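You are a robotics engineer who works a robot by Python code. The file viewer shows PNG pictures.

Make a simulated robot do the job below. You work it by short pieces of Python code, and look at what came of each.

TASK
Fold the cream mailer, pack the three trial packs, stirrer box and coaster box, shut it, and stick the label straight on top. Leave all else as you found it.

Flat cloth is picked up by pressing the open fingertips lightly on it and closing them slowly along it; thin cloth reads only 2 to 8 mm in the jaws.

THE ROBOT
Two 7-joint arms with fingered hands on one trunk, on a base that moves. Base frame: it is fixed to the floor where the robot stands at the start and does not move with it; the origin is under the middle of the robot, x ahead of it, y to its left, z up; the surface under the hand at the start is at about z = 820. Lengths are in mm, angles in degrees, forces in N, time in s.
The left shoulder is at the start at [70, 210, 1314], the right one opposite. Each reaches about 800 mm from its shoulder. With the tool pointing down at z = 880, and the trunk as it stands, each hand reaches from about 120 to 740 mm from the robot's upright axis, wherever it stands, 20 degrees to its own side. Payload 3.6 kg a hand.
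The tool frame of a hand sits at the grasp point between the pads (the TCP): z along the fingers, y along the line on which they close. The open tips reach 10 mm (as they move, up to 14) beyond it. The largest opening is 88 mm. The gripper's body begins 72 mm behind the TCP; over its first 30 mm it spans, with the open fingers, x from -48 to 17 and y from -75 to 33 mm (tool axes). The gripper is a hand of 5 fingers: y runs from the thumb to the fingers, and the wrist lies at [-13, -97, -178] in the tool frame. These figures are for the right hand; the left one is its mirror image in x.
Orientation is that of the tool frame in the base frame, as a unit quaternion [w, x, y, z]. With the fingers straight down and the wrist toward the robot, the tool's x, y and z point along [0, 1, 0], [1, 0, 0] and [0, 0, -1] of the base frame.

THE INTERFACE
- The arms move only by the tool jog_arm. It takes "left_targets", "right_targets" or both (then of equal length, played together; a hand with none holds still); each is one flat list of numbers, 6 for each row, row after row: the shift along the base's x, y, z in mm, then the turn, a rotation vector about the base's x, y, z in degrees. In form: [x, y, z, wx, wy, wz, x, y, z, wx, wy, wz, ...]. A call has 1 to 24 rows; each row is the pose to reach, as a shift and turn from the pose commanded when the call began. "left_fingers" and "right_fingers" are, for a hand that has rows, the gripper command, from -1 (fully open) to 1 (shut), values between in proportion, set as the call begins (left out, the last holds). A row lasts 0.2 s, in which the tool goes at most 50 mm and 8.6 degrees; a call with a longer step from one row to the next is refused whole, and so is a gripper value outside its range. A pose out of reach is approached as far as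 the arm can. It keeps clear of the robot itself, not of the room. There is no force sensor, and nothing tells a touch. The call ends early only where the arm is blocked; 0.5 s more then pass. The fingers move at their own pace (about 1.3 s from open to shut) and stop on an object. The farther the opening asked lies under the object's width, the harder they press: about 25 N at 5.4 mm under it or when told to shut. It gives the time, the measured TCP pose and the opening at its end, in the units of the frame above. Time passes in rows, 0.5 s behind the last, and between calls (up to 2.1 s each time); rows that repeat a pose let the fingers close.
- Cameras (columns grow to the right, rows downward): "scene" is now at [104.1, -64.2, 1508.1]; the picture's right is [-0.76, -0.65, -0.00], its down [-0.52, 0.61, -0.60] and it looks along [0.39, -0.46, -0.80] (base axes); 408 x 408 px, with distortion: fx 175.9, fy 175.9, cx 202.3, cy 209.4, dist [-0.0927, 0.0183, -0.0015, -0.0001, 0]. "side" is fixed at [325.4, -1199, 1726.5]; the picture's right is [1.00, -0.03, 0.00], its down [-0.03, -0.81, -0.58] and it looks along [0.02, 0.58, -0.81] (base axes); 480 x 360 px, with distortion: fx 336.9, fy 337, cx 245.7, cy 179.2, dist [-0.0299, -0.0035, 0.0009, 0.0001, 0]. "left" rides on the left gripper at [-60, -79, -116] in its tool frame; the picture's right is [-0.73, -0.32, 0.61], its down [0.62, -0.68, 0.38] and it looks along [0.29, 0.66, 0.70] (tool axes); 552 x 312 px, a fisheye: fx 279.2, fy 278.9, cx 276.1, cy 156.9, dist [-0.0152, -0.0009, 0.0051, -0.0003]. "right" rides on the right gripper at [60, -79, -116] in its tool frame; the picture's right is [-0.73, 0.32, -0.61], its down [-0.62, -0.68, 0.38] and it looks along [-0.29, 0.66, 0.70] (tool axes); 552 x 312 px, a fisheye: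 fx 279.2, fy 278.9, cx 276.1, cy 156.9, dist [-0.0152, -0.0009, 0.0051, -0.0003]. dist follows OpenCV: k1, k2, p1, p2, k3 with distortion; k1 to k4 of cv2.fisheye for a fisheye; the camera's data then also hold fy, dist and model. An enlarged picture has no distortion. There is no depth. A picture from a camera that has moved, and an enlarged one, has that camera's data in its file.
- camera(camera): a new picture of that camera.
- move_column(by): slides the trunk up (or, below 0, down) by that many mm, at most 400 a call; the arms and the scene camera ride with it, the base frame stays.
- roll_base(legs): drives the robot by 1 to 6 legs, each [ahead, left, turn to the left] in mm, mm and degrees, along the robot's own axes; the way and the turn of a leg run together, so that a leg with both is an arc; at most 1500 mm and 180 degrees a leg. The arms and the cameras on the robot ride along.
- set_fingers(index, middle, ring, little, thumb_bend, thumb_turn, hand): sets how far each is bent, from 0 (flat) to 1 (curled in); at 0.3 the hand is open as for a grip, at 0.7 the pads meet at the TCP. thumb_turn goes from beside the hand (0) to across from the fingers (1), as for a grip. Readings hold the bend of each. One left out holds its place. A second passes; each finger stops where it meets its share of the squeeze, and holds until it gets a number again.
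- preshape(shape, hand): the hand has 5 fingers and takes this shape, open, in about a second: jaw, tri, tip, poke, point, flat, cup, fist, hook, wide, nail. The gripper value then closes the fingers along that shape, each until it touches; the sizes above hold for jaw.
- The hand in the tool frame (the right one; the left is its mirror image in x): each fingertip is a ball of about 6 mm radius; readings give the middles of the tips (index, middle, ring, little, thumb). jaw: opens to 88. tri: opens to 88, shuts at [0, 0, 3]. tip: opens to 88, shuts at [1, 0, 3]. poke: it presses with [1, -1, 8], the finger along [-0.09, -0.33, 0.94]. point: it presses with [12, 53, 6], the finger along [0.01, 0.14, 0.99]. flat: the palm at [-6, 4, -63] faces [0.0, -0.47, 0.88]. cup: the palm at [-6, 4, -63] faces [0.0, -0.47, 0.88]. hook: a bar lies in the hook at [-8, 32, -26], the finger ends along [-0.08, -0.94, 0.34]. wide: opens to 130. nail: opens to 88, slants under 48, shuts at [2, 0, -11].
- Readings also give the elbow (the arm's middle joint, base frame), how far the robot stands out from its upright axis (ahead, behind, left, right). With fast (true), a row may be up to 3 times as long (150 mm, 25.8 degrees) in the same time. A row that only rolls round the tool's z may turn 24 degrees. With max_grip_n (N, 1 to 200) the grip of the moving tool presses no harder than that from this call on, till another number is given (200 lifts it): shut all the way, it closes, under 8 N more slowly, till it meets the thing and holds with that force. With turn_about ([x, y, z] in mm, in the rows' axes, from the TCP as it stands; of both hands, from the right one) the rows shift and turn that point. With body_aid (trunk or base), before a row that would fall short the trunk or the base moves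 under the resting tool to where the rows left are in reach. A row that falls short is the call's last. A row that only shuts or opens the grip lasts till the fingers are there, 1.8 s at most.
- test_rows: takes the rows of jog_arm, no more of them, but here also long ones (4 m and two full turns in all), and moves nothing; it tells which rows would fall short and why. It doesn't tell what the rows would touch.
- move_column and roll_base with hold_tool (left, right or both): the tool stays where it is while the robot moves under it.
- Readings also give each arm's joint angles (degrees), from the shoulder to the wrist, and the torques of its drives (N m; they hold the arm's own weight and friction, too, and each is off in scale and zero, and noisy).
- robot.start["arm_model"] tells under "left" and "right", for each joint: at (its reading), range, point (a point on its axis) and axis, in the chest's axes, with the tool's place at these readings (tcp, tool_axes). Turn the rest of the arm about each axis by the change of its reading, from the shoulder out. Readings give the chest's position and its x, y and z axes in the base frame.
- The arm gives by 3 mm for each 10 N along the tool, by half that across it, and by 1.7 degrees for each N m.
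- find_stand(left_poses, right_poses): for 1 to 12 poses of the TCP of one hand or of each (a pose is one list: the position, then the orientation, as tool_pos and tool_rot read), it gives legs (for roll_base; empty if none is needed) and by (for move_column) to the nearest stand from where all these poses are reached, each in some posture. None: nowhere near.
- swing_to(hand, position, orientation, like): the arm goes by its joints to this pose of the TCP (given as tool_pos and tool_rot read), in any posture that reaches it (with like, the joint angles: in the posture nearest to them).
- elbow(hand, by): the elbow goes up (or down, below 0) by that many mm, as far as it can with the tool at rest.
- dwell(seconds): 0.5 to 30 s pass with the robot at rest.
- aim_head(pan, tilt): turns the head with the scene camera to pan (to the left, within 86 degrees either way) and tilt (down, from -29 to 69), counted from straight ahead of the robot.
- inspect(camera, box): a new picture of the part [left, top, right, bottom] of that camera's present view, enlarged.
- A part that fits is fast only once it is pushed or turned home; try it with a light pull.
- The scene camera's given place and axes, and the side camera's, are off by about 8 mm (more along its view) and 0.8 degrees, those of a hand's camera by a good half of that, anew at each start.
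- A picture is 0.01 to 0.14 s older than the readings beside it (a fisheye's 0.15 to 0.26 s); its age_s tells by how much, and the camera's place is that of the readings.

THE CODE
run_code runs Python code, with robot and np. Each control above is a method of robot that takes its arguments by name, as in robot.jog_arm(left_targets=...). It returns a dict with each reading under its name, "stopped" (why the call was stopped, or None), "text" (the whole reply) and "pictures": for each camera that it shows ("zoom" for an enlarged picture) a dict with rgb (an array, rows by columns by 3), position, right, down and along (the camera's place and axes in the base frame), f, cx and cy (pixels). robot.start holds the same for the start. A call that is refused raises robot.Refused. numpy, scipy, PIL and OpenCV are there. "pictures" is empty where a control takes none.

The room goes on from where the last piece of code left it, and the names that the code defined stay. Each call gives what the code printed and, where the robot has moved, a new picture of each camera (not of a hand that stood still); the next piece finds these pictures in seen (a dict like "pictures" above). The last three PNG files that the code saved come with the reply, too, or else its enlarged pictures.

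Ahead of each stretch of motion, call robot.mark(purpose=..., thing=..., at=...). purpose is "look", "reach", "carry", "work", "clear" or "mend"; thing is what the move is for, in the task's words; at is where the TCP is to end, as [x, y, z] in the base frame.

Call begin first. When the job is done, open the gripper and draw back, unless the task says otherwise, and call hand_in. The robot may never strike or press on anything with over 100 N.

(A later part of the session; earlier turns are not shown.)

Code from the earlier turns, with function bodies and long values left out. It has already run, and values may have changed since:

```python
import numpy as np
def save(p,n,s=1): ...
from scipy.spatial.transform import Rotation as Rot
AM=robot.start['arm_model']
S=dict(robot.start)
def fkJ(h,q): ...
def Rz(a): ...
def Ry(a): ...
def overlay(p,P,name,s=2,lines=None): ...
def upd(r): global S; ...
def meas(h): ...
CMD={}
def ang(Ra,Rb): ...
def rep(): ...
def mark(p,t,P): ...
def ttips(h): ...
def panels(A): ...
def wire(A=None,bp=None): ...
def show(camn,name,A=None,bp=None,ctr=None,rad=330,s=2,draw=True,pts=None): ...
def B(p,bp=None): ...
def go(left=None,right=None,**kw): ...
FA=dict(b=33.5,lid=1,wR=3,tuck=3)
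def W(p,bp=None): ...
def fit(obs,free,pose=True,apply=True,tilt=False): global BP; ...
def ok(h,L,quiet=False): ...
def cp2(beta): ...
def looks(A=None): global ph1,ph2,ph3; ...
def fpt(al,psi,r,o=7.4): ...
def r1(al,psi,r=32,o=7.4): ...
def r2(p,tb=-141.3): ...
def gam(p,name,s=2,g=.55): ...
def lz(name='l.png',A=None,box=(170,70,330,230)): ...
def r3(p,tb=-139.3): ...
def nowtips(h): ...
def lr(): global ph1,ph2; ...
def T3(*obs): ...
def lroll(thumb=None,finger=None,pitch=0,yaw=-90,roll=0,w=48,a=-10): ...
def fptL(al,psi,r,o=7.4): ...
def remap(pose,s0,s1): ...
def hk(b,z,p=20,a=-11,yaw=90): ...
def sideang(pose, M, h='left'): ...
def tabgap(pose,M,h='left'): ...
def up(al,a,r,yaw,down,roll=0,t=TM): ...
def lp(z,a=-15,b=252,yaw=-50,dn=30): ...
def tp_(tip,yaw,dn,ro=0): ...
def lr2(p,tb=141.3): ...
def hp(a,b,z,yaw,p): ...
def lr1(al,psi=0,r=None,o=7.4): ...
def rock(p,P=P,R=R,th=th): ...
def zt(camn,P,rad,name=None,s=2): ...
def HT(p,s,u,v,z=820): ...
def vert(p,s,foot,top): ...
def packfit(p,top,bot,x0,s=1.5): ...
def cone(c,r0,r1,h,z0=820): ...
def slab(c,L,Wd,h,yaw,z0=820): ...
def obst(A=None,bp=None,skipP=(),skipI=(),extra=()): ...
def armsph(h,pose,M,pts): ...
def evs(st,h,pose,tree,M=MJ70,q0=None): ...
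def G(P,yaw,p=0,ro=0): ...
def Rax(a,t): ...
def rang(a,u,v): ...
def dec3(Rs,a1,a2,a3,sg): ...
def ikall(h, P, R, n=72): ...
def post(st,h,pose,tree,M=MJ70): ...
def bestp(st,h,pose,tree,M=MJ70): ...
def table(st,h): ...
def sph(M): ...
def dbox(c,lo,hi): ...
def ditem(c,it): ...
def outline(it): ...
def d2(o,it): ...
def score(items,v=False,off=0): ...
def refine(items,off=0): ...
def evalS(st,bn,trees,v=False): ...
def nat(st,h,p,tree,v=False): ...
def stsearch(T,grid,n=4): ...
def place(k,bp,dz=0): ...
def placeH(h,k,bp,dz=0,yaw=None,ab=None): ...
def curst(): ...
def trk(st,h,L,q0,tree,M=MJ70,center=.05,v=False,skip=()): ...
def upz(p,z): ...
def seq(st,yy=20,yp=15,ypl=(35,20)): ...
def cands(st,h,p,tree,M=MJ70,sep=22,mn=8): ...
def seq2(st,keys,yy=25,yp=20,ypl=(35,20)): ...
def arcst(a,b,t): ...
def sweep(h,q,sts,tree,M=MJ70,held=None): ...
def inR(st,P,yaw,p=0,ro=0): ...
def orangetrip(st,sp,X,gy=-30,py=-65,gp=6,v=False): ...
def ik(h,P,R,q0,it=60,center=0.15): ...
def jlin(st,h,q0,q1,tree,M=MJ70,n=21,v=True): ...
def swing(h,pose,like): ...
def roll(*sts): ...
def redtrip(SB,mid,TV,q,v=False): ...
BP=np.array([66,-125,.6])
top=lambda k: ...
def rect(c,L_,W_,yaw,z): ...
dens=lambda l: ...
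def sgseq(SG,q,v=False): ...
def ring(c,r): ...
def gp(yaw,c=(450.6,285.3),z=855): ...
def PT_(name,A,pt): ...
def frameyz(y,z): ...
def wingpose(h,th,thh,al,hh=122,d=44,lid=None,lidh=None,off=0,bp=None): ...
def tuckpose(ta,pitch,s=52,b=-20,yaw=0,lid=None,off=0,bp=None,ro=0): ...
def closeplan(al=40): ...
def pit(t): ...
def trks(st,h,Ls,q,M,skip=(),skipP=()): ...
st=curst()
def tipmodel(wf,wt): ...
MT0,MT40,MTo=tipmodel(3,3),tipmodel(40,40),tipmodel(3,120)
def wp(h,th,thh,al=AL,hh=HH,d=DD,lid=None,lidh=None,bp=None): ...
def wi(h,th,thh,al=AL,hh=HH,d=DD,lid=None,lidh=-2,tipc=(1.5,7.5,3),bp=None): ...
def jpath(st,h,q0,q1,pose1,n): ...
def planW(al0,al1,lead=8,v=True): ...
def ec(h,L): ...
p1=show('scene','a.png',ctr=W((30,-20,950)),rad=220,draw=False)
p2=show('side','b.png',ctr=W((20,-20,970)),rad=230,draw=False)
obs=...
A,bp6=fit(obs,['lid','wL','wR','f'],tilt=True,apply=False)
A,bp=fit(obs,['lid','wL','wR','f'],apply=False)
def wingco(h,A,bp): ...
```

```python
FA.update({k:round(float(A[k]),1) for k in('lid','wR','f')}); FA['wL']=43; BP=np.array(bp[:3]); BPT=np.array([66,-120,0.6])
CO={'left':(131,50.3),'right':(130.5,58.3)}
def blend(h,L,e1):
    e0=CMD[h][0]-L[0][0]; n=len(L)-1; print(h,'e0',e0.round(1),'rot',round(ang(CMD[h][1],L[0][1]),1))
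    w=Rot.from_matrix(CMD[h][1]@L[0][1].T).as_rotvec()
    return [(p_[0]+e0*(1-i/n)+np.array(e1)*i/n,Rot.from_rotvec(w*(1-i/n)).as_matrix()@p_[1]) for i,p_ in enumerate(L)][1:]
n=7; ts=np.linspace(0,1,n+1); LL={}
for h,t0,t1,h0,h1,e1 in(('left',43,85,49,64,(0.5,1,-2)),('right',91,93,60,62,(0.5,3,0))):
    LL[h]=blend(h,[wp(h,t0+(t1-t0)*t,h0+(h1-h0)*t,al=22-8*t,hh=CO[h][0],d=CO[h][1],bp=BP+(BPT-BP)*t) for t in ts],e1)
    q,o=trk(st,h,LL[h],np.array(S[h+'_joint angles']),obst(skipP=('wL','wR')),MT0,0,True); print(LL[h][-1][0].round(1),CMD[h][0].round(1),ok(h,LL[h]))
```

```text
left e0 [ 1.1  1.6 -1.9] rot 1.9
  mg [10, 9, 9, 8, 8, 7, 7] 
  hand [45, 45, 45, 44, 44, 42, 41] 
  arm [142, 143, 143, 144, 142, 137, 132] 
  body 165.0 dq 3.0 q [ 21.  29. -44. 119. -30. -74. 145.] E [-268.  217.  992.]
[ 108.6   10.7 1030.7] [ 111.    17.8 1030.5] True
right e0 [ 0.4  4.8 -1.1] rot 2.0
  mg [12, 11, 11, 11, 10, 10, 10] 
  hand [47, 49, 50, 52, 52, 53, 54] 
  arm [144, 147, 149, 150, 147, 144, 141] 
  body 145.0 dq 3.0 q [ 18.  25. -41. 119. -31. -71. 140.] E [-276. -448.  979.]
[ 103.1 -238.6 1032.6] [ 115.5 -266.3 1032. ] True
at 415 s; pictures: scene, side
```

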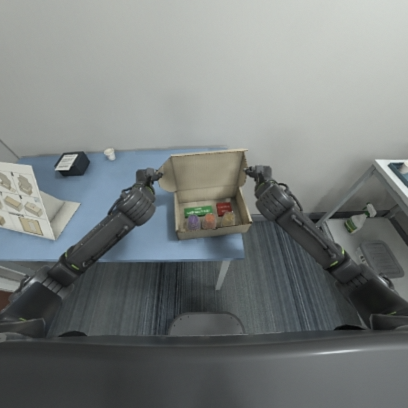

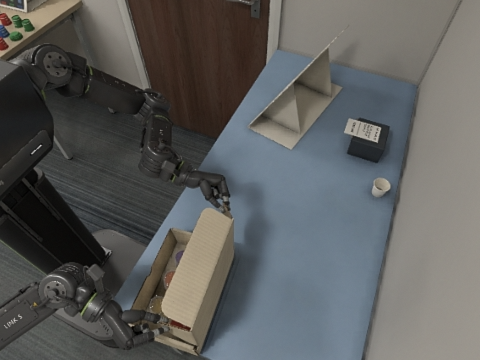

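```python
BPT=np.array([66,-149,3.5]); LL={}
for h,t0,t1,h0,h1,e1 in(('left',43,85,49,62,(0.5,1,-2)),('right',91,91,60,56,(0.5,4,-0.5))):
    LL[h]=blend(h,[wp(h,t0+(t1-t0)*t,h0+(h1-h0)*t,al=22-8*t,hh=CO[h][0],d=CO[h][1],bp=BP+(BPT-BP)*t) for t in ts],e1)
    q,o=trk(st,h,LL[h],np.array(S[h+'_joint angles']),obst(skipP=('wL','wR')),MT0,0); print(o.min(0).round(),LL[h][-1][0].round(1),CMD[h][0].round(1))
go(left=LL['left'],right=LL['right'])
A={**FA,'wL':85,'wR':91}
p2=show('side','b.png',A=A,bp=BPT,ctr=W((20,0,970)),rad=230); p1=show('scene','a.png',A=A,bp=BPT,ctr=W((30,0,950)),rad=220)
for h in('left','right'): P,R=meas(h); print(h,((ttips(h)-P)@R)[[0,4]].round(1),S[h+'_bend'])
```

```text
left e0 [ 1.1  1.6 -1.9] rot 1.9
[  3.  35. 131. 150.   3.] [ 102.   -16.2 1030.7] [ 111.    17.8 1030.5]
right e0 [ 0.4  4.8 -1.1] rot 2.0
[ 14.  47. 139. 178.   2.] [ 109.5 -266.8 1032.1] [ 115.5 -266.3 1032. ]
left [ 101.3  -17.5 1033. ] err [-0.7 -1.2  2.3] 0.5 w 0.0 q [ 17.  19. -40. 118. -37. -74. 138.] elb [-278.  169.  966.]
right [ 107.6 -270.5 1031.5] err [-1.9 -3.7 -0.6] 0.8 w 0.0 q [ 16.  34. -36. 120. -20. -59. 138.] elb [-295. -496.  997.]
left [[-0.4  5.2  4.5]
 [-1.7 -6.9  1.9]] [0.67, 1.0, 1.0, 1.0, 0.69, 1.0]
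right [[ 1.   5.7  4.4]
 [ 1.8 -7.2  2.4]] [0.67, 1.0, 1.0, 1.0, 0.69, 1.0]
at 417 s; pictures: scene, right, left, side, b.png, a.png
```

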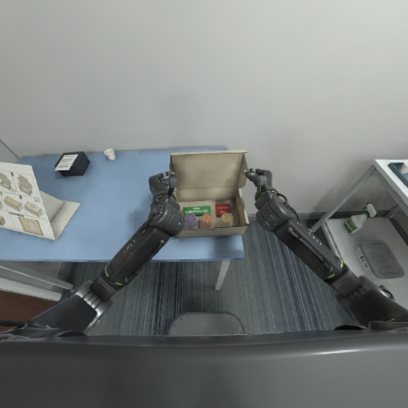

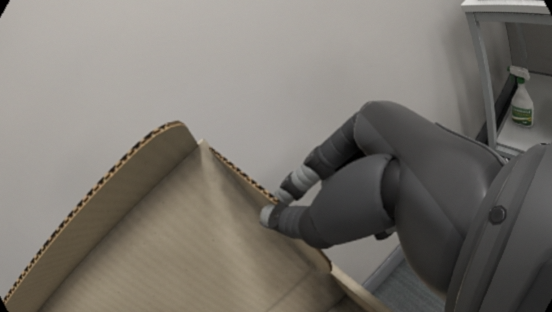

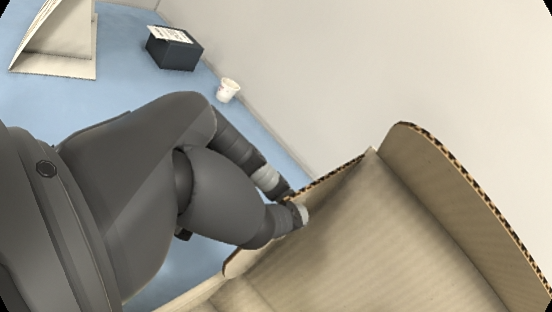

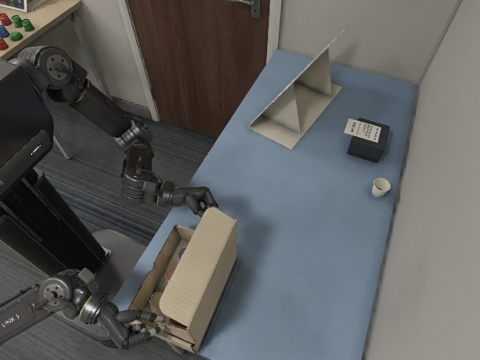

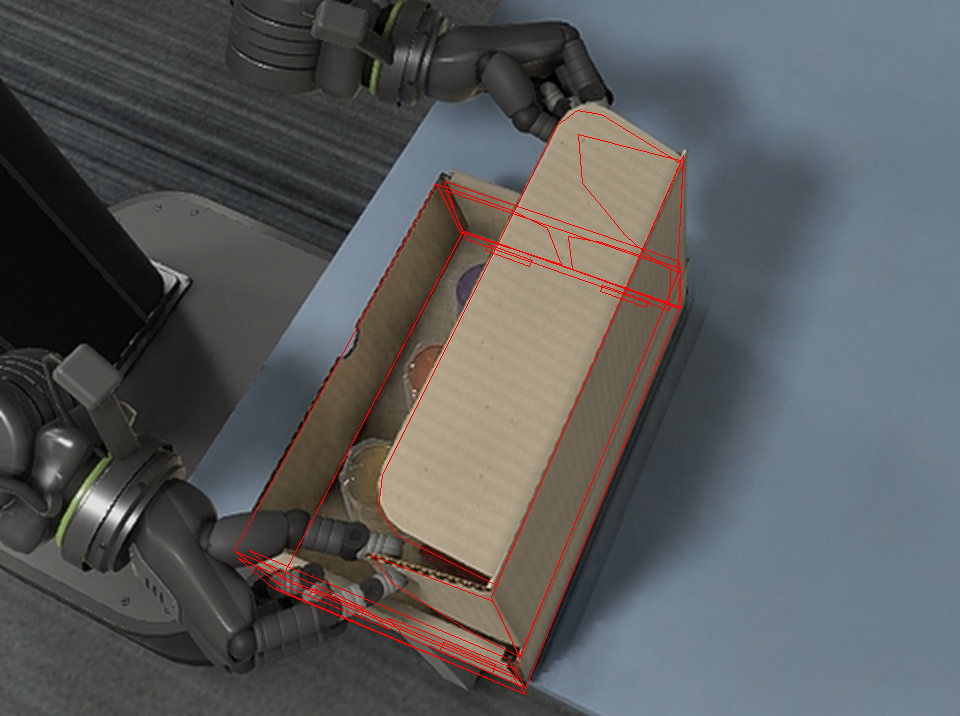

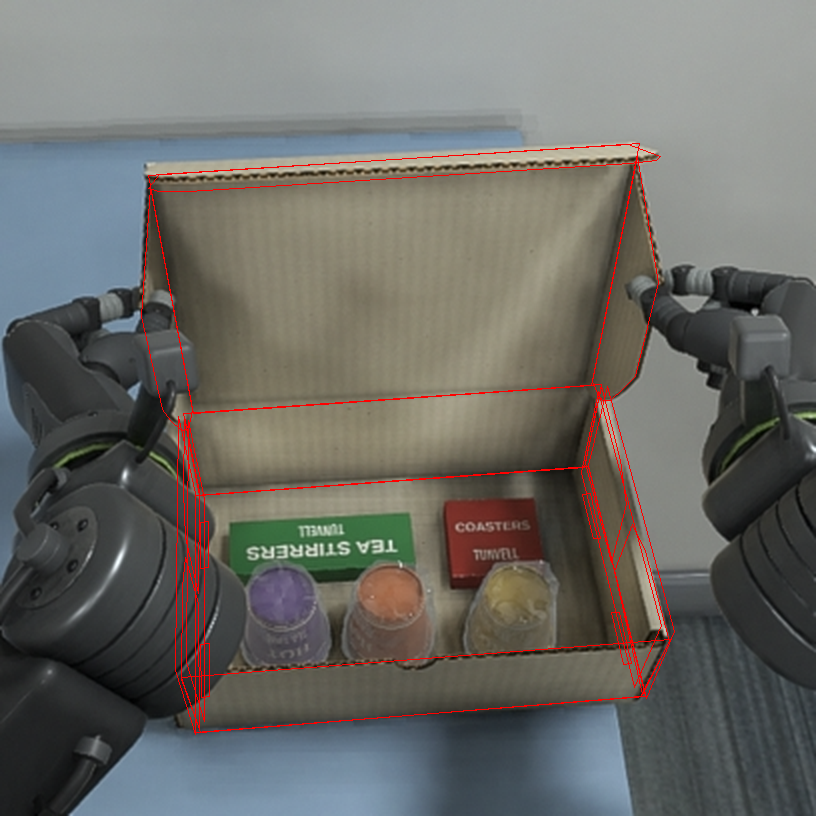

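```python
for h in('right','left'):
    r=upd(robot.set_fingers(thumb_bend=0.12,hand=h))
for h in('left','right'): P,R=meas(h); print(h,((ttips(h)-P)@R)[[0,4]].round(1),S[h+'_bend'])
rep()
p2=show('side','b.png',ctr=W((20,0,970)),rad=230,draw=False); p1=show('scene','a.png',ctr=W((30,0,950)),rad=220,draw=False)
```

```text
left [[ -1.2   4.1   4.1]
 [  5.  -57.5  -1.3]] [0.66, 1.0, 1.0, 1.0, 0.22, 1.0]
right [[  1.2   7.8   4.9]
 [ -6.  -59.5  -3.1]] [0.63, 1.0, 1.0, 1.0, 0.14, 1.0]
left [ 101.7  -20.2 1032.1] err [-0.3 -4.   1.4] 0.5 w 49.2 q [ 17.  19. -40. 118. -37. -74. 138.] elb [-284.  167.  970.]
right [ 107.6 -267.3 1030. ] err [-1.9 -0.5 -2.1] 0.3 w 54.0 q [ 16.  34. -36. 120. -19. -58. 138.] elb [-298. -495. 1001.]
at 420 s; pictures: scene, right, left, side, b.png, a.png
```

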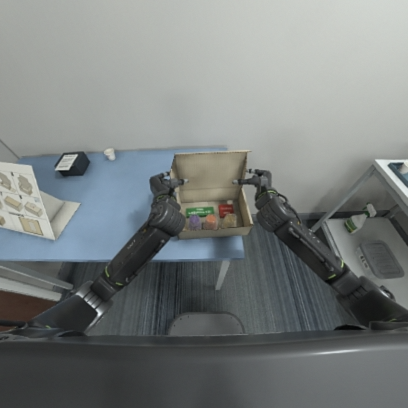

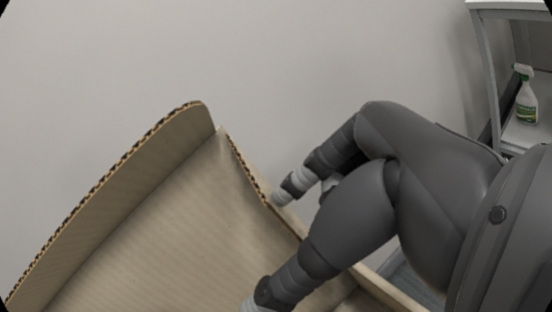

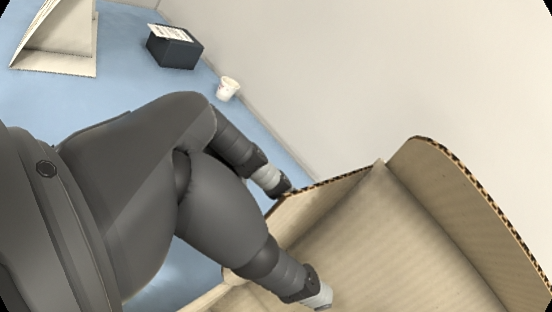

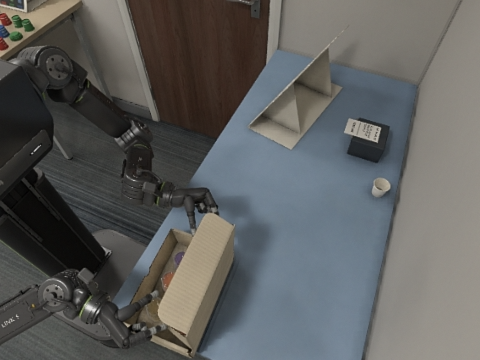

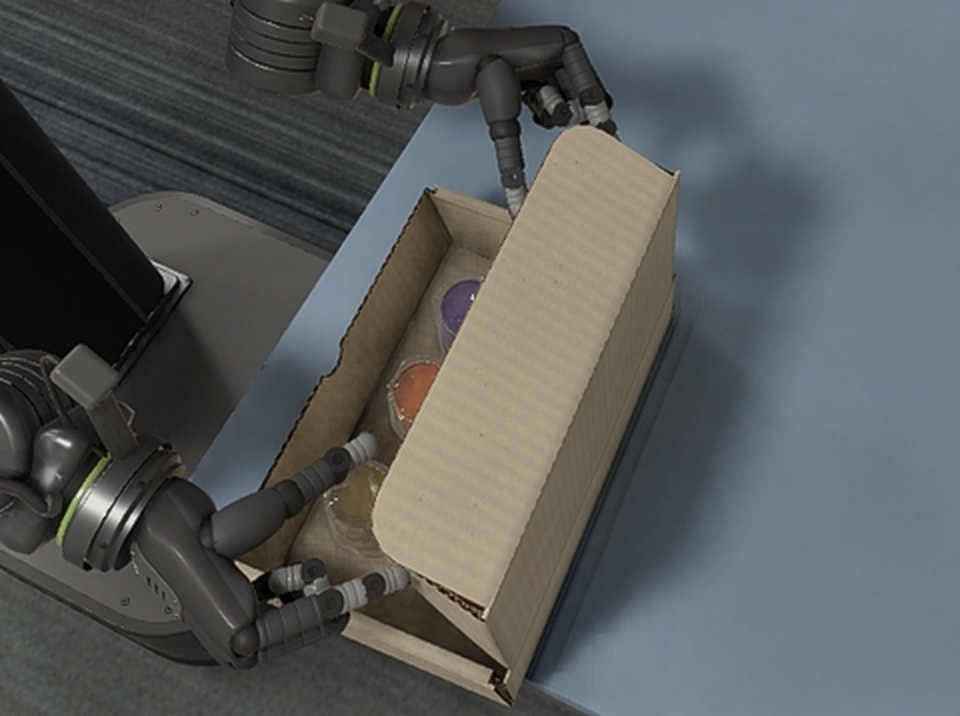

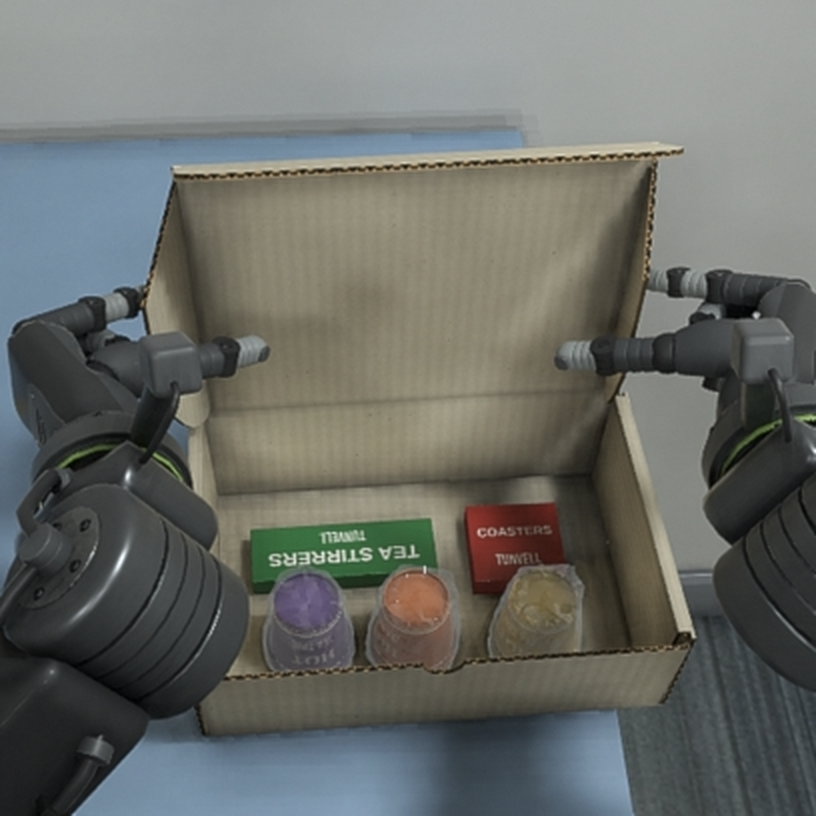

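```python
FA.update(wL=73,wR=105); BP=np.array([66,-158,3.])
obs=[(p1,2,[('f',-88,132.5,203,733),('f',-88,-132.5,664,699),('f',-164.5,-129.5,690,643),('wL',303,192,141,303),('wR',239,-192,621,390),('lid',164.5,123.5,207,414),('lid',334.5,123.5,174,170)]),
(p2,2,[('lid',334.5,123.5,678,174),('lid',334.5,-123.5,485,618),('wR',303,-192,412,577),('base',88,-132.5,510,705),('f',-164.5,129.5,430,190)])]
A,bp=fit(obs,['lid','wL','wR','f'])
for h in('left','right'): print(h,wingco(h,A,bp))
overlay(p1,None,'a.png',2,wire()); p3=show('left','b.png'); p4=show('right','c.png')
```

```text
BP [  63.2 -158.     2.9] {'lid': -2.0, 'wL': 76.8, 'wR': 105.4, 'f': 86.4} res [  3.   0.  -1.   1.  -2.   1.  -0.   2.   0.  -9.   2.   0.  -3.  -0.
   3.  -1.   0.   1. -15. -20.   1.   2.   0.   2.]
left [[128.7  51.6   2. ]
 [122.5  73.2 -55.9]]
right [[126.   53.8   6. ]
 [119.4 111.3 -29.9]]
at 420 s; pictures: a.png, b.png, c.png
```

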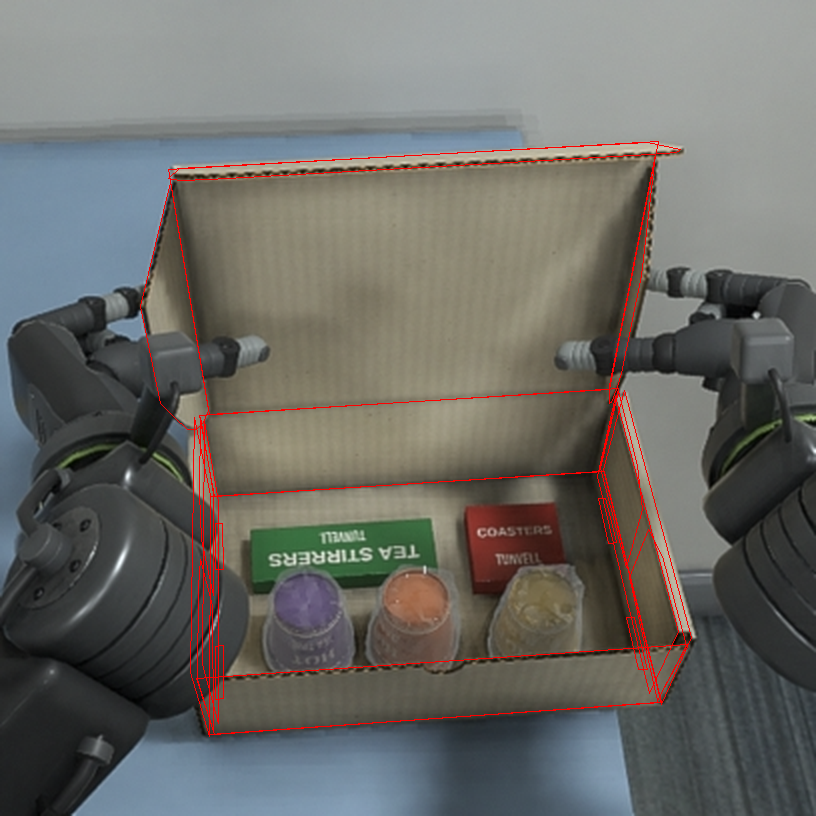

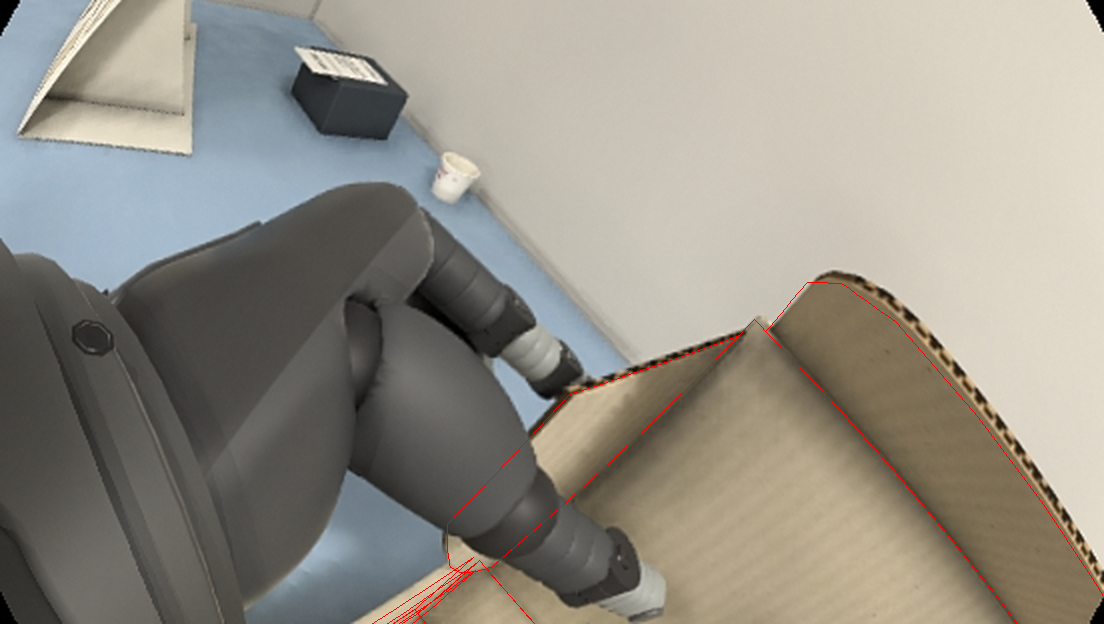

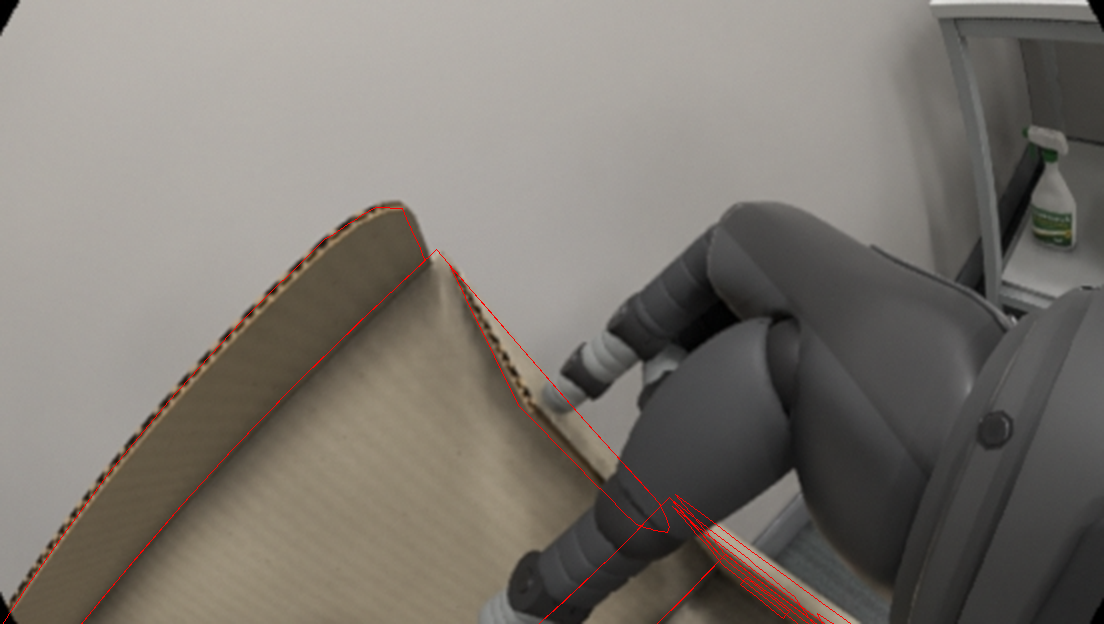

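```python
FA.update(wL=78,wR=104)
TC={}
for h in('left','right'): P,R=meas(h); TC[h]=(ttips(h)[0]-P)@R
def wi2(h,th,thh,al,hh,d,lid=None,bp=None,tw=0):
    P,R=wingpose(h,th,thh,al,hh,d,lid,-2,7.3,bp); R=Ry(tw)@R; return P-R@TC[h],R
def blend(h,L,e1=None):
    e0=CMD[h][0]-L[0][0]; n=len(L)-1; e1=e0 if e1 is None else e1; print(h,'e0',e0.round(1),'rot',round(ang(CMD[h][1],L[0][1]),1))
    w=Rot.from_matrix(CMD[h][1]@L[0][1].T).as_rotvec()
    return [(p_[0]+e0*(1-i/n)+np.array(e1)*i/n,Rot.from_rotvec(w*(1-i/n)).as_matrix()@p_[1]) for i,p_ in enumerate(L)][1:]
MTo=tipmodel(3,105)
n=7; ts=np.linspace(0,1,n+1); LL={}
for h,t0,t1,h0,h1,hh,d0,d1 in(('left',78,104,61,32,128.7,51.6,47),('right',104,104,57,32,126,53.8,51.5)):
    LL[h]=blend(h,[wi2(h,t0+(t1-t0)*t,h0+(h1-h0)*t,14+13*t,hh,d0+(d1-d0)*t) for t in ts])
    q=trks(st,h,[(p_,{'wL':78+26*t}) for p_,t in zip(LL[h],ts[1:])],np.array(S[h+'_joint angles']),MTo,skip=('ftips',))
go(left=LL['left'],right=LL['right'])
A={**FA,'wL':104,'wR':104}
p1=show('scene','a.png',A=A,ctr=W((30,0,950)),rad=220); p3=show('left','b.png',A=A); p4=show('right','c.png',A=A)
for h in('left','right'): print(h,wingco(h,A,BP),S[h+'_bend'])
```

```text
left e0 [-0.2 -0.3 -1.5] rot 2.5
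  mg [-146, -160, -167, -180, -192, -204, -216] 
  hand [9, 12, 14, 17, 20, 18, 16] 
  arm 106.0 body 270.0 dq 109.0 q [ 76.  15.   9.  17. -96. -13. 156.] E [ -94.  170. 1202.]
right e0 [2.2 2.8 1.8] rot 2.5
  mg [-275, -228, -214, -207, -202, -197, -194] 
  hand [15, 16, 16, 15, 14, 14, 13] 
  arm 202.0 body 96.0 dq 117.0 q [  8.  10.  45.   4. -86.  34. 113.] E [-324. -412.  952.]
left [ 103.3  -38.2 1033.3] err [-1.4 -2.8  1.8] 0.3 w 52.0 q [ 26.  34. -36. 120.  10. -61. 111.] elb [-256.  242. 1017.]
right [ 110.5 -272.7 1032.2] err [-0.8 -1.6 -0.9] 0.2 w 50.1 q [ 34.  53. -45. 116.  24. -43. 115.] elb [-262. -570. 1087.]
left [[128.8  49.4   4.8]
 [126.7 114.9  -5. ]] [0.66, 1.0, 1.0, 1.0, 0.08, 1.0]
right [[128.4  54.5   6.3]
 [125.  118.1  -4.4]] [0.67, 1.0, 1.0, 1.0, 0.11, 1.0]
at 422 s; pictures: scene, right, left, side, a.png, b.png, c.png
```

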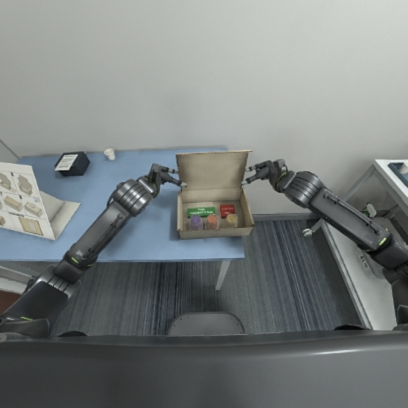

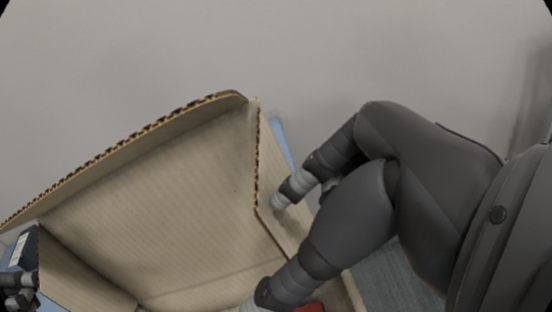

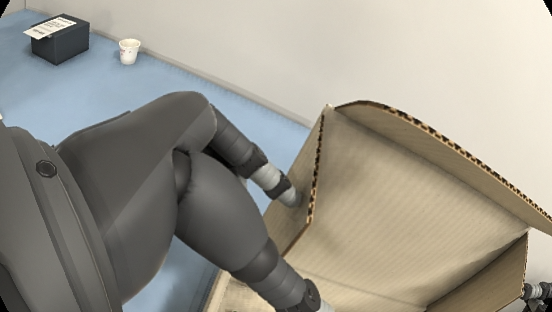

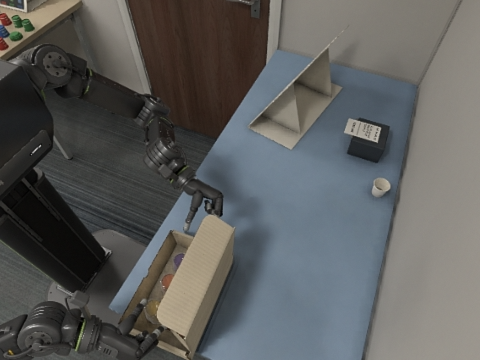

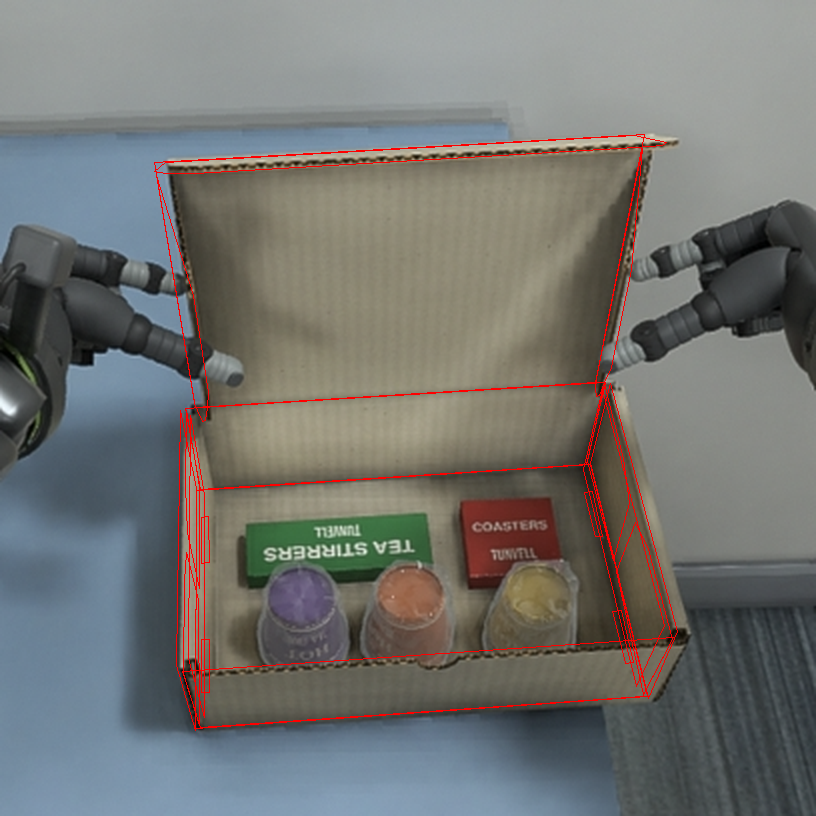

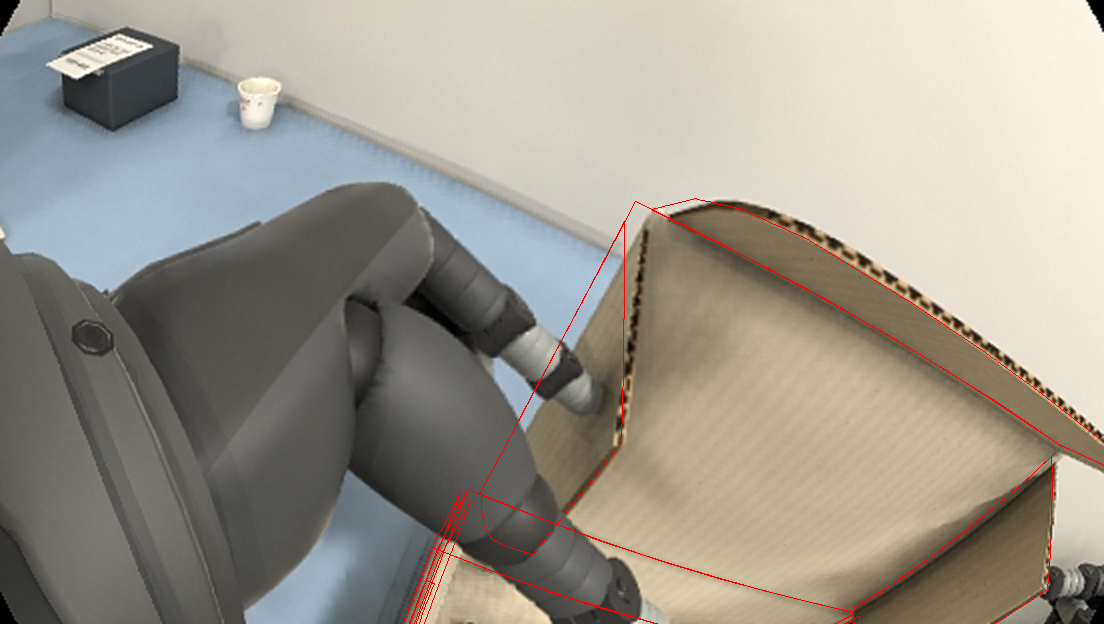

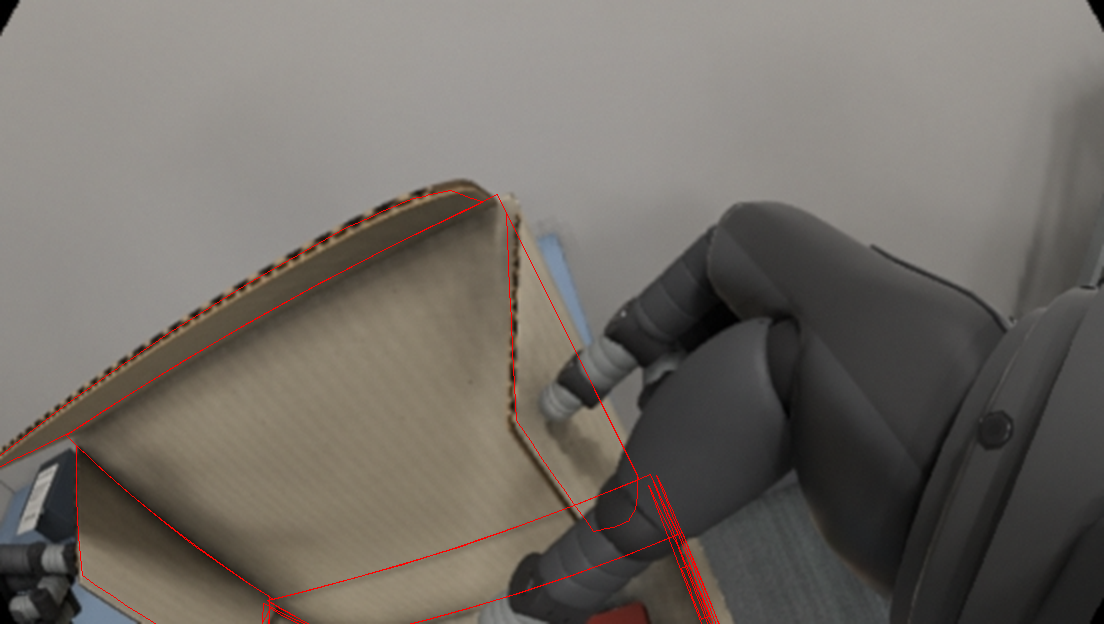

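```python
p2=show('side','b.png',ctr=W((20,0,970)),rad=230,draw=False); save(p1,'a.png',2)
```

```text
at 422 s; pictures: b.png, a.png
```

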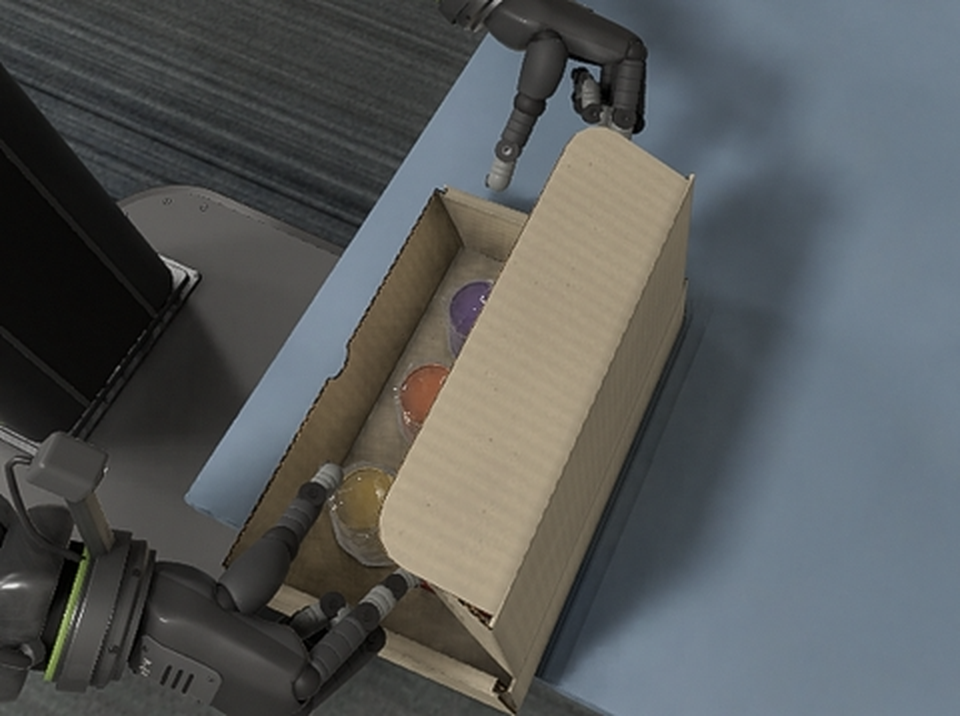

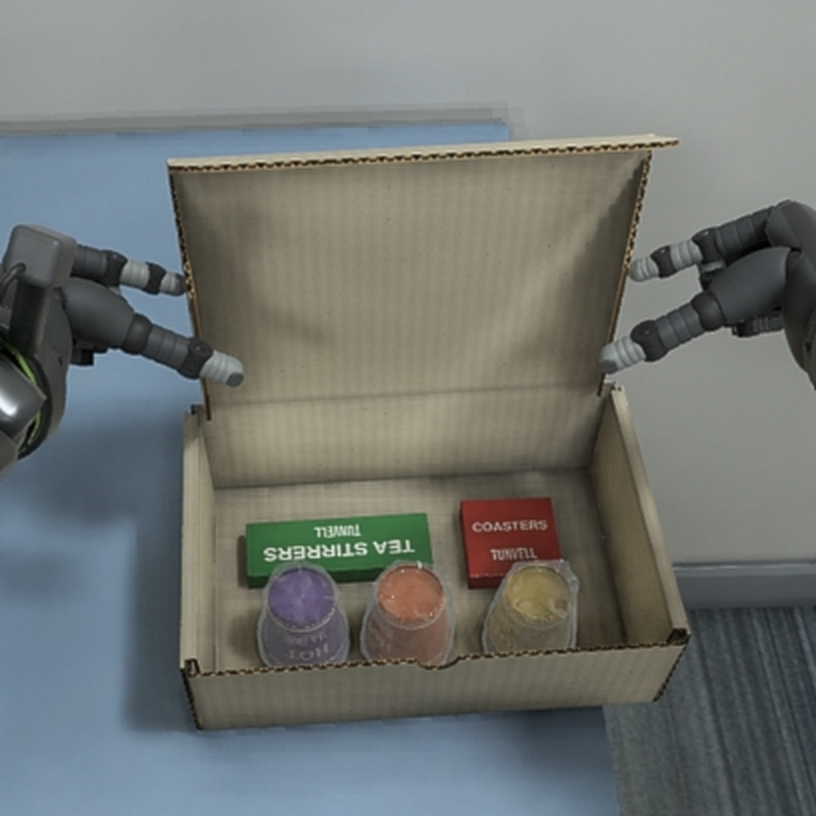

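```python
TC={h:np.array(AM[h]['tcp'],float) for h in('left','right')}
st=curst()
for h in('left','right'):
    p,r,pts,J=fkJ(h,np.array(S[h+'_joint angles'])); print((Rz(st[2])@(p+[3,0,0])+[st[0],st[1],st[3]]-meas(h)[0]).round(1))
FA.update(wL=98,wR=108)
obs=[(p1,2,[('f',-88,132.5,198,728),('f',-88,-132.5,656,698),('f',-164.5,-129.5,684,641),('f',-164.5,129.5,190,674),('lid',334.5,123.5,169,163),('base',85,123,215,489),('base',85,-123,587,468)]),
(p2,2,[('lid',334.5,123.5,692,176),('lid',334.5,-123.5,494,627),('base',88,-132.5,515,714),('f',-164.5,129.5,440,191)]),
(p3,2,[('wL',303,192,619,447),('lid',334.5,123.5,655,209),('wR',303,-192,1046,592)]),(p4,2,[('wR',303,-192,513,424),('lid',334.5,-123.5,511,196),('wL',303,192,81,575)])]
A,bp=fit(obs,['lid','wL','wR','f'])
TIPC={}
for h in('left','right'): P,R=meas(h); TIPC[h]=(ttips(h)[0]-P)@R; print(h,wingco(h,A,BP),TIPC[h].round(1))
def wi2(h,th,thh,al,hh,d,lid=None,bp=None,tw=0):
    P,R=wingpose(h,th,thh,al,hh,d,lid,-2,7.3,bp); R=Ry(tw)@R; return P-R@TIPC[h],R
n=14; ts=np.linspace(0,1,n+1); LD={}; l0=FA['lid']; l1=56
for h,n_,dth in(('left','wL',2),('right','wR',0)):
    c=wingco(h,FA,BP)[0]
    LD[h]=blend(h,[wi2(h,FA[n_]+dth*min(1,t*3),32-10*t,27,c[0],c[1],lid=l0+(l1-l0)*t) for t in ts])
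    q=trks(st,h,[(p_,{'lid':l0+(l1-l0)*t}) for p_,t in zip(LD[h],ts[1:])],np.array(S[h+'_joint angles']),tipmodel(3,108),skip=('ftips',)); print(B(LD[h][-1][0]).round())
```

```text
[2.  0.7 2.5]
[1.5 0.8 2.3]
BP [  61.8 -162.4    2.4] {'lid': -2.1, 'wL': 99.8, 'wR': 108.9, 'f': 86.5} res [ 2. -0. -0.  1. -1.  0. -0. -1. -2. -0.  2.  1. -1.  0.  1. -1. -3.  1.
  1.  0. -1. -0.  0. -0. -1.  0.  0. -1.  0. -0.  1. -1.  0.  2.]
left [[128.8  48.5   5.9]
 [126.6 113.   -9.3]] [-1.2  4.1  4.1]
right [[128.5  53.    5.6]
 [125.  117.4   1. ]] [1.7 4.1 2.8]
left e0 [ 1.7  1.4 -1.8] rot 0.5
  mg [21, 22, 20, 19, 18, 18, 17, 17, 17, 17, 18, 19, 20, 21] 
  hand [18, 17, 17, 16, 16, 16, 15, 15, 15, 15, 15, 15, 14, 13] 
  arm 110.0 body 164.0 dq 2.0 q [  5.  42. -38. 123.   2. -39. 113.] E [-345.  278. 1008.]
[-46. 124. 937.]
right e0 [1.3 3.1 0.9] rot 0.5
  mg [26, 25, 24, 23, 22, 22, 21, 21, 21, 22, 22, 23, 24, 25] 
  hand [11, 10, 10, 10, 9, 9, 9, 9, 8, 8, 8, 8, 8, 5] 
  arm 102.0 body 223.0 dq 2.0 q [ 11.  59. -44. 119.  10. -22. 120.] E [-333. -590. 1080.]
[ -48. -112.  935.]
at 422 s; pictures: none, as the robot has not moved
```

```python
mark('work','mailer lid',LD['right'][-1][0])
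go(left=LD['left'][:7],right=LD['right'][:7])
A={**FA,'lid':l0+(l1-l0)*.5,'wL':102}
p1=show('scene','a.png',A=A,ctr=W((10,0,950)),rad=220); p2=show('side','b.png',A=A,ctr=W((10,0,950)),rad=230); p4=show('right','c.png',A=A)
for h in('left','right'): print(h,wingco(h,A,BP),S[h+'_bend'])
```

```text
left [ 45.1 -41.8 997.8] err [-0.4 -2.7  1.4] 0.4 w 50.3 q [ 15.  39. -37. 127.   7. -54. 113.] elb [-303.  266. 1011.]
right [  49.6 -273.5  995.2] err [-2.7  0.6 -1. ] 0.4 w 46.4 q [ 20.  59. -43. 123.  17. -36. 118.] elb [-310. -585. 1087.]
left [[128.6  47.    5.2]
 [156.7 106.9  -2.2]] [0.68, 1.0, 1.0, 1.0, 0.08, 1.0]
right [[130.1  57.9   2.2]
 [154.2 113.7   1.3]] [0.7, 1.0, 1.0, 1.0, 0.14, 1.0]
at 424 s; pictures: scene, right, left, side, a.png, b.png, c.png
```

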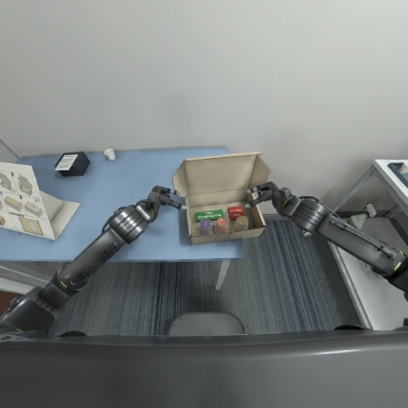

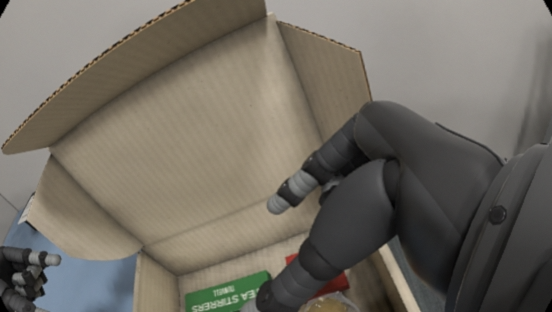

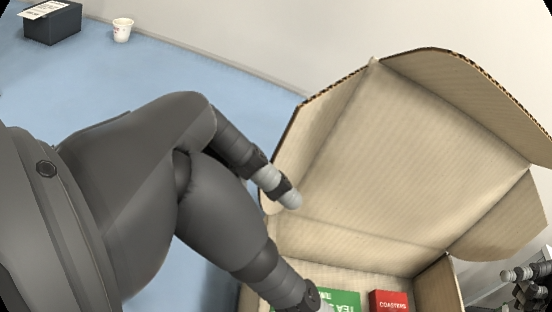

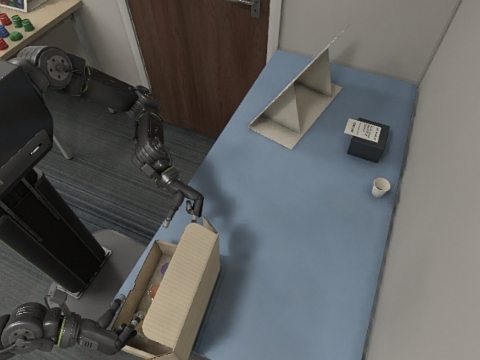

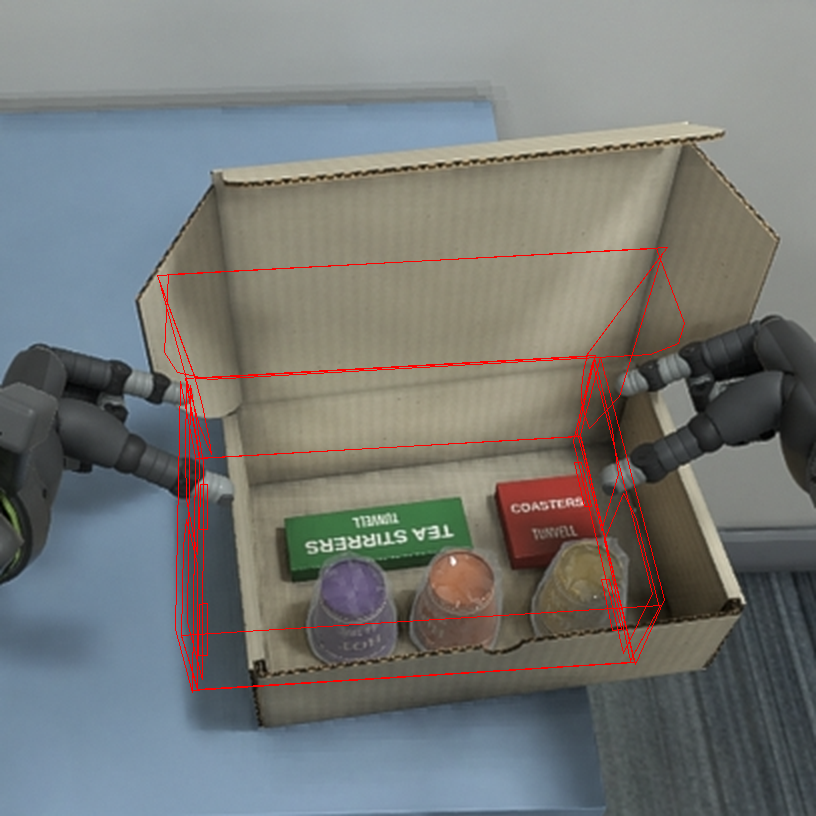

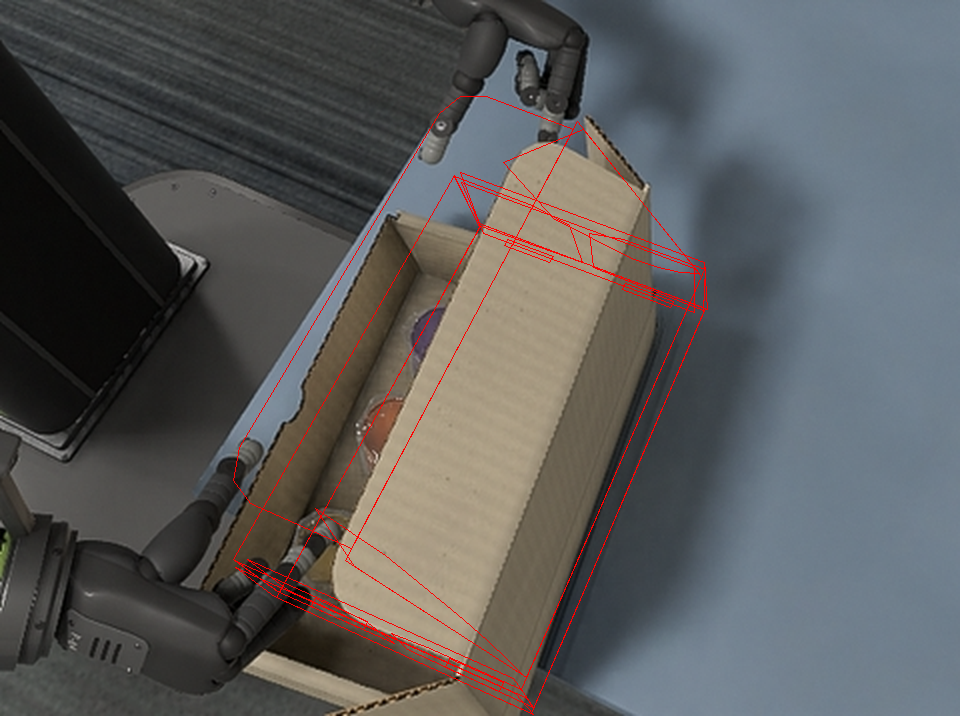

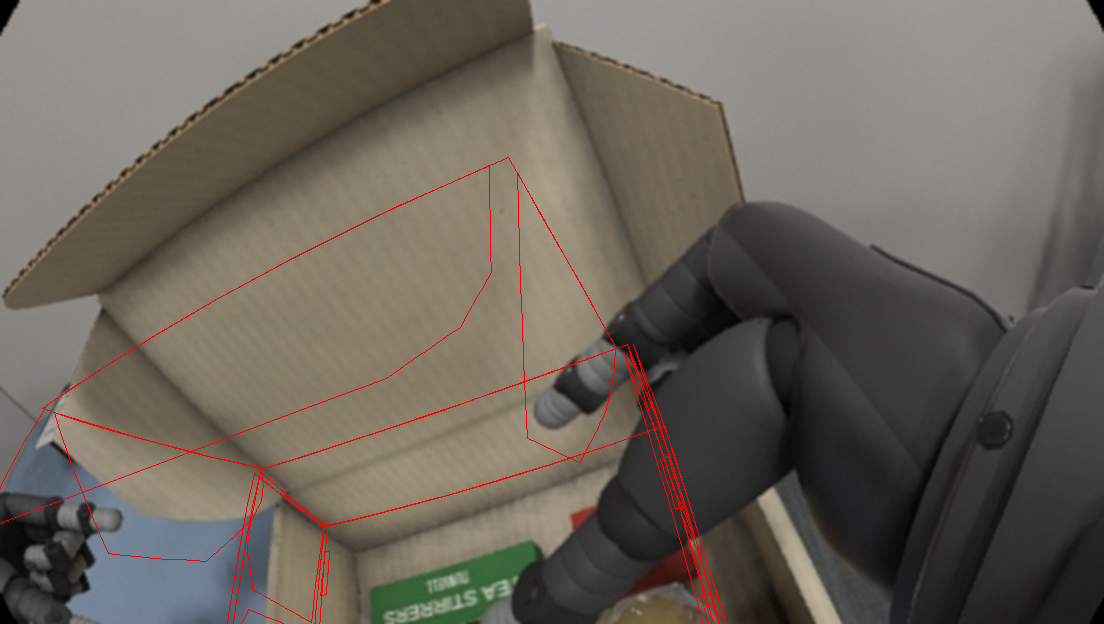

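```python
BP=np.array([42,-195,6.]); FA.update(wL=52,wR=55,lid=-1)
p1=show('scene','a.png',ctr=W((20,0,950)),rad=240,draw=False); p2=show('side','b.png',ctr=W((20,0,970)),rad=260,draw=False); p3=show('left','c.png',draw=False); p4=show('right','d.png',draw=False)
save(p1,'a.png',2); save(p2,'b.png',2); save(p3,'c.png',2)
```

```text
at 424 s; pictures: a.png, b.png, c.png
```

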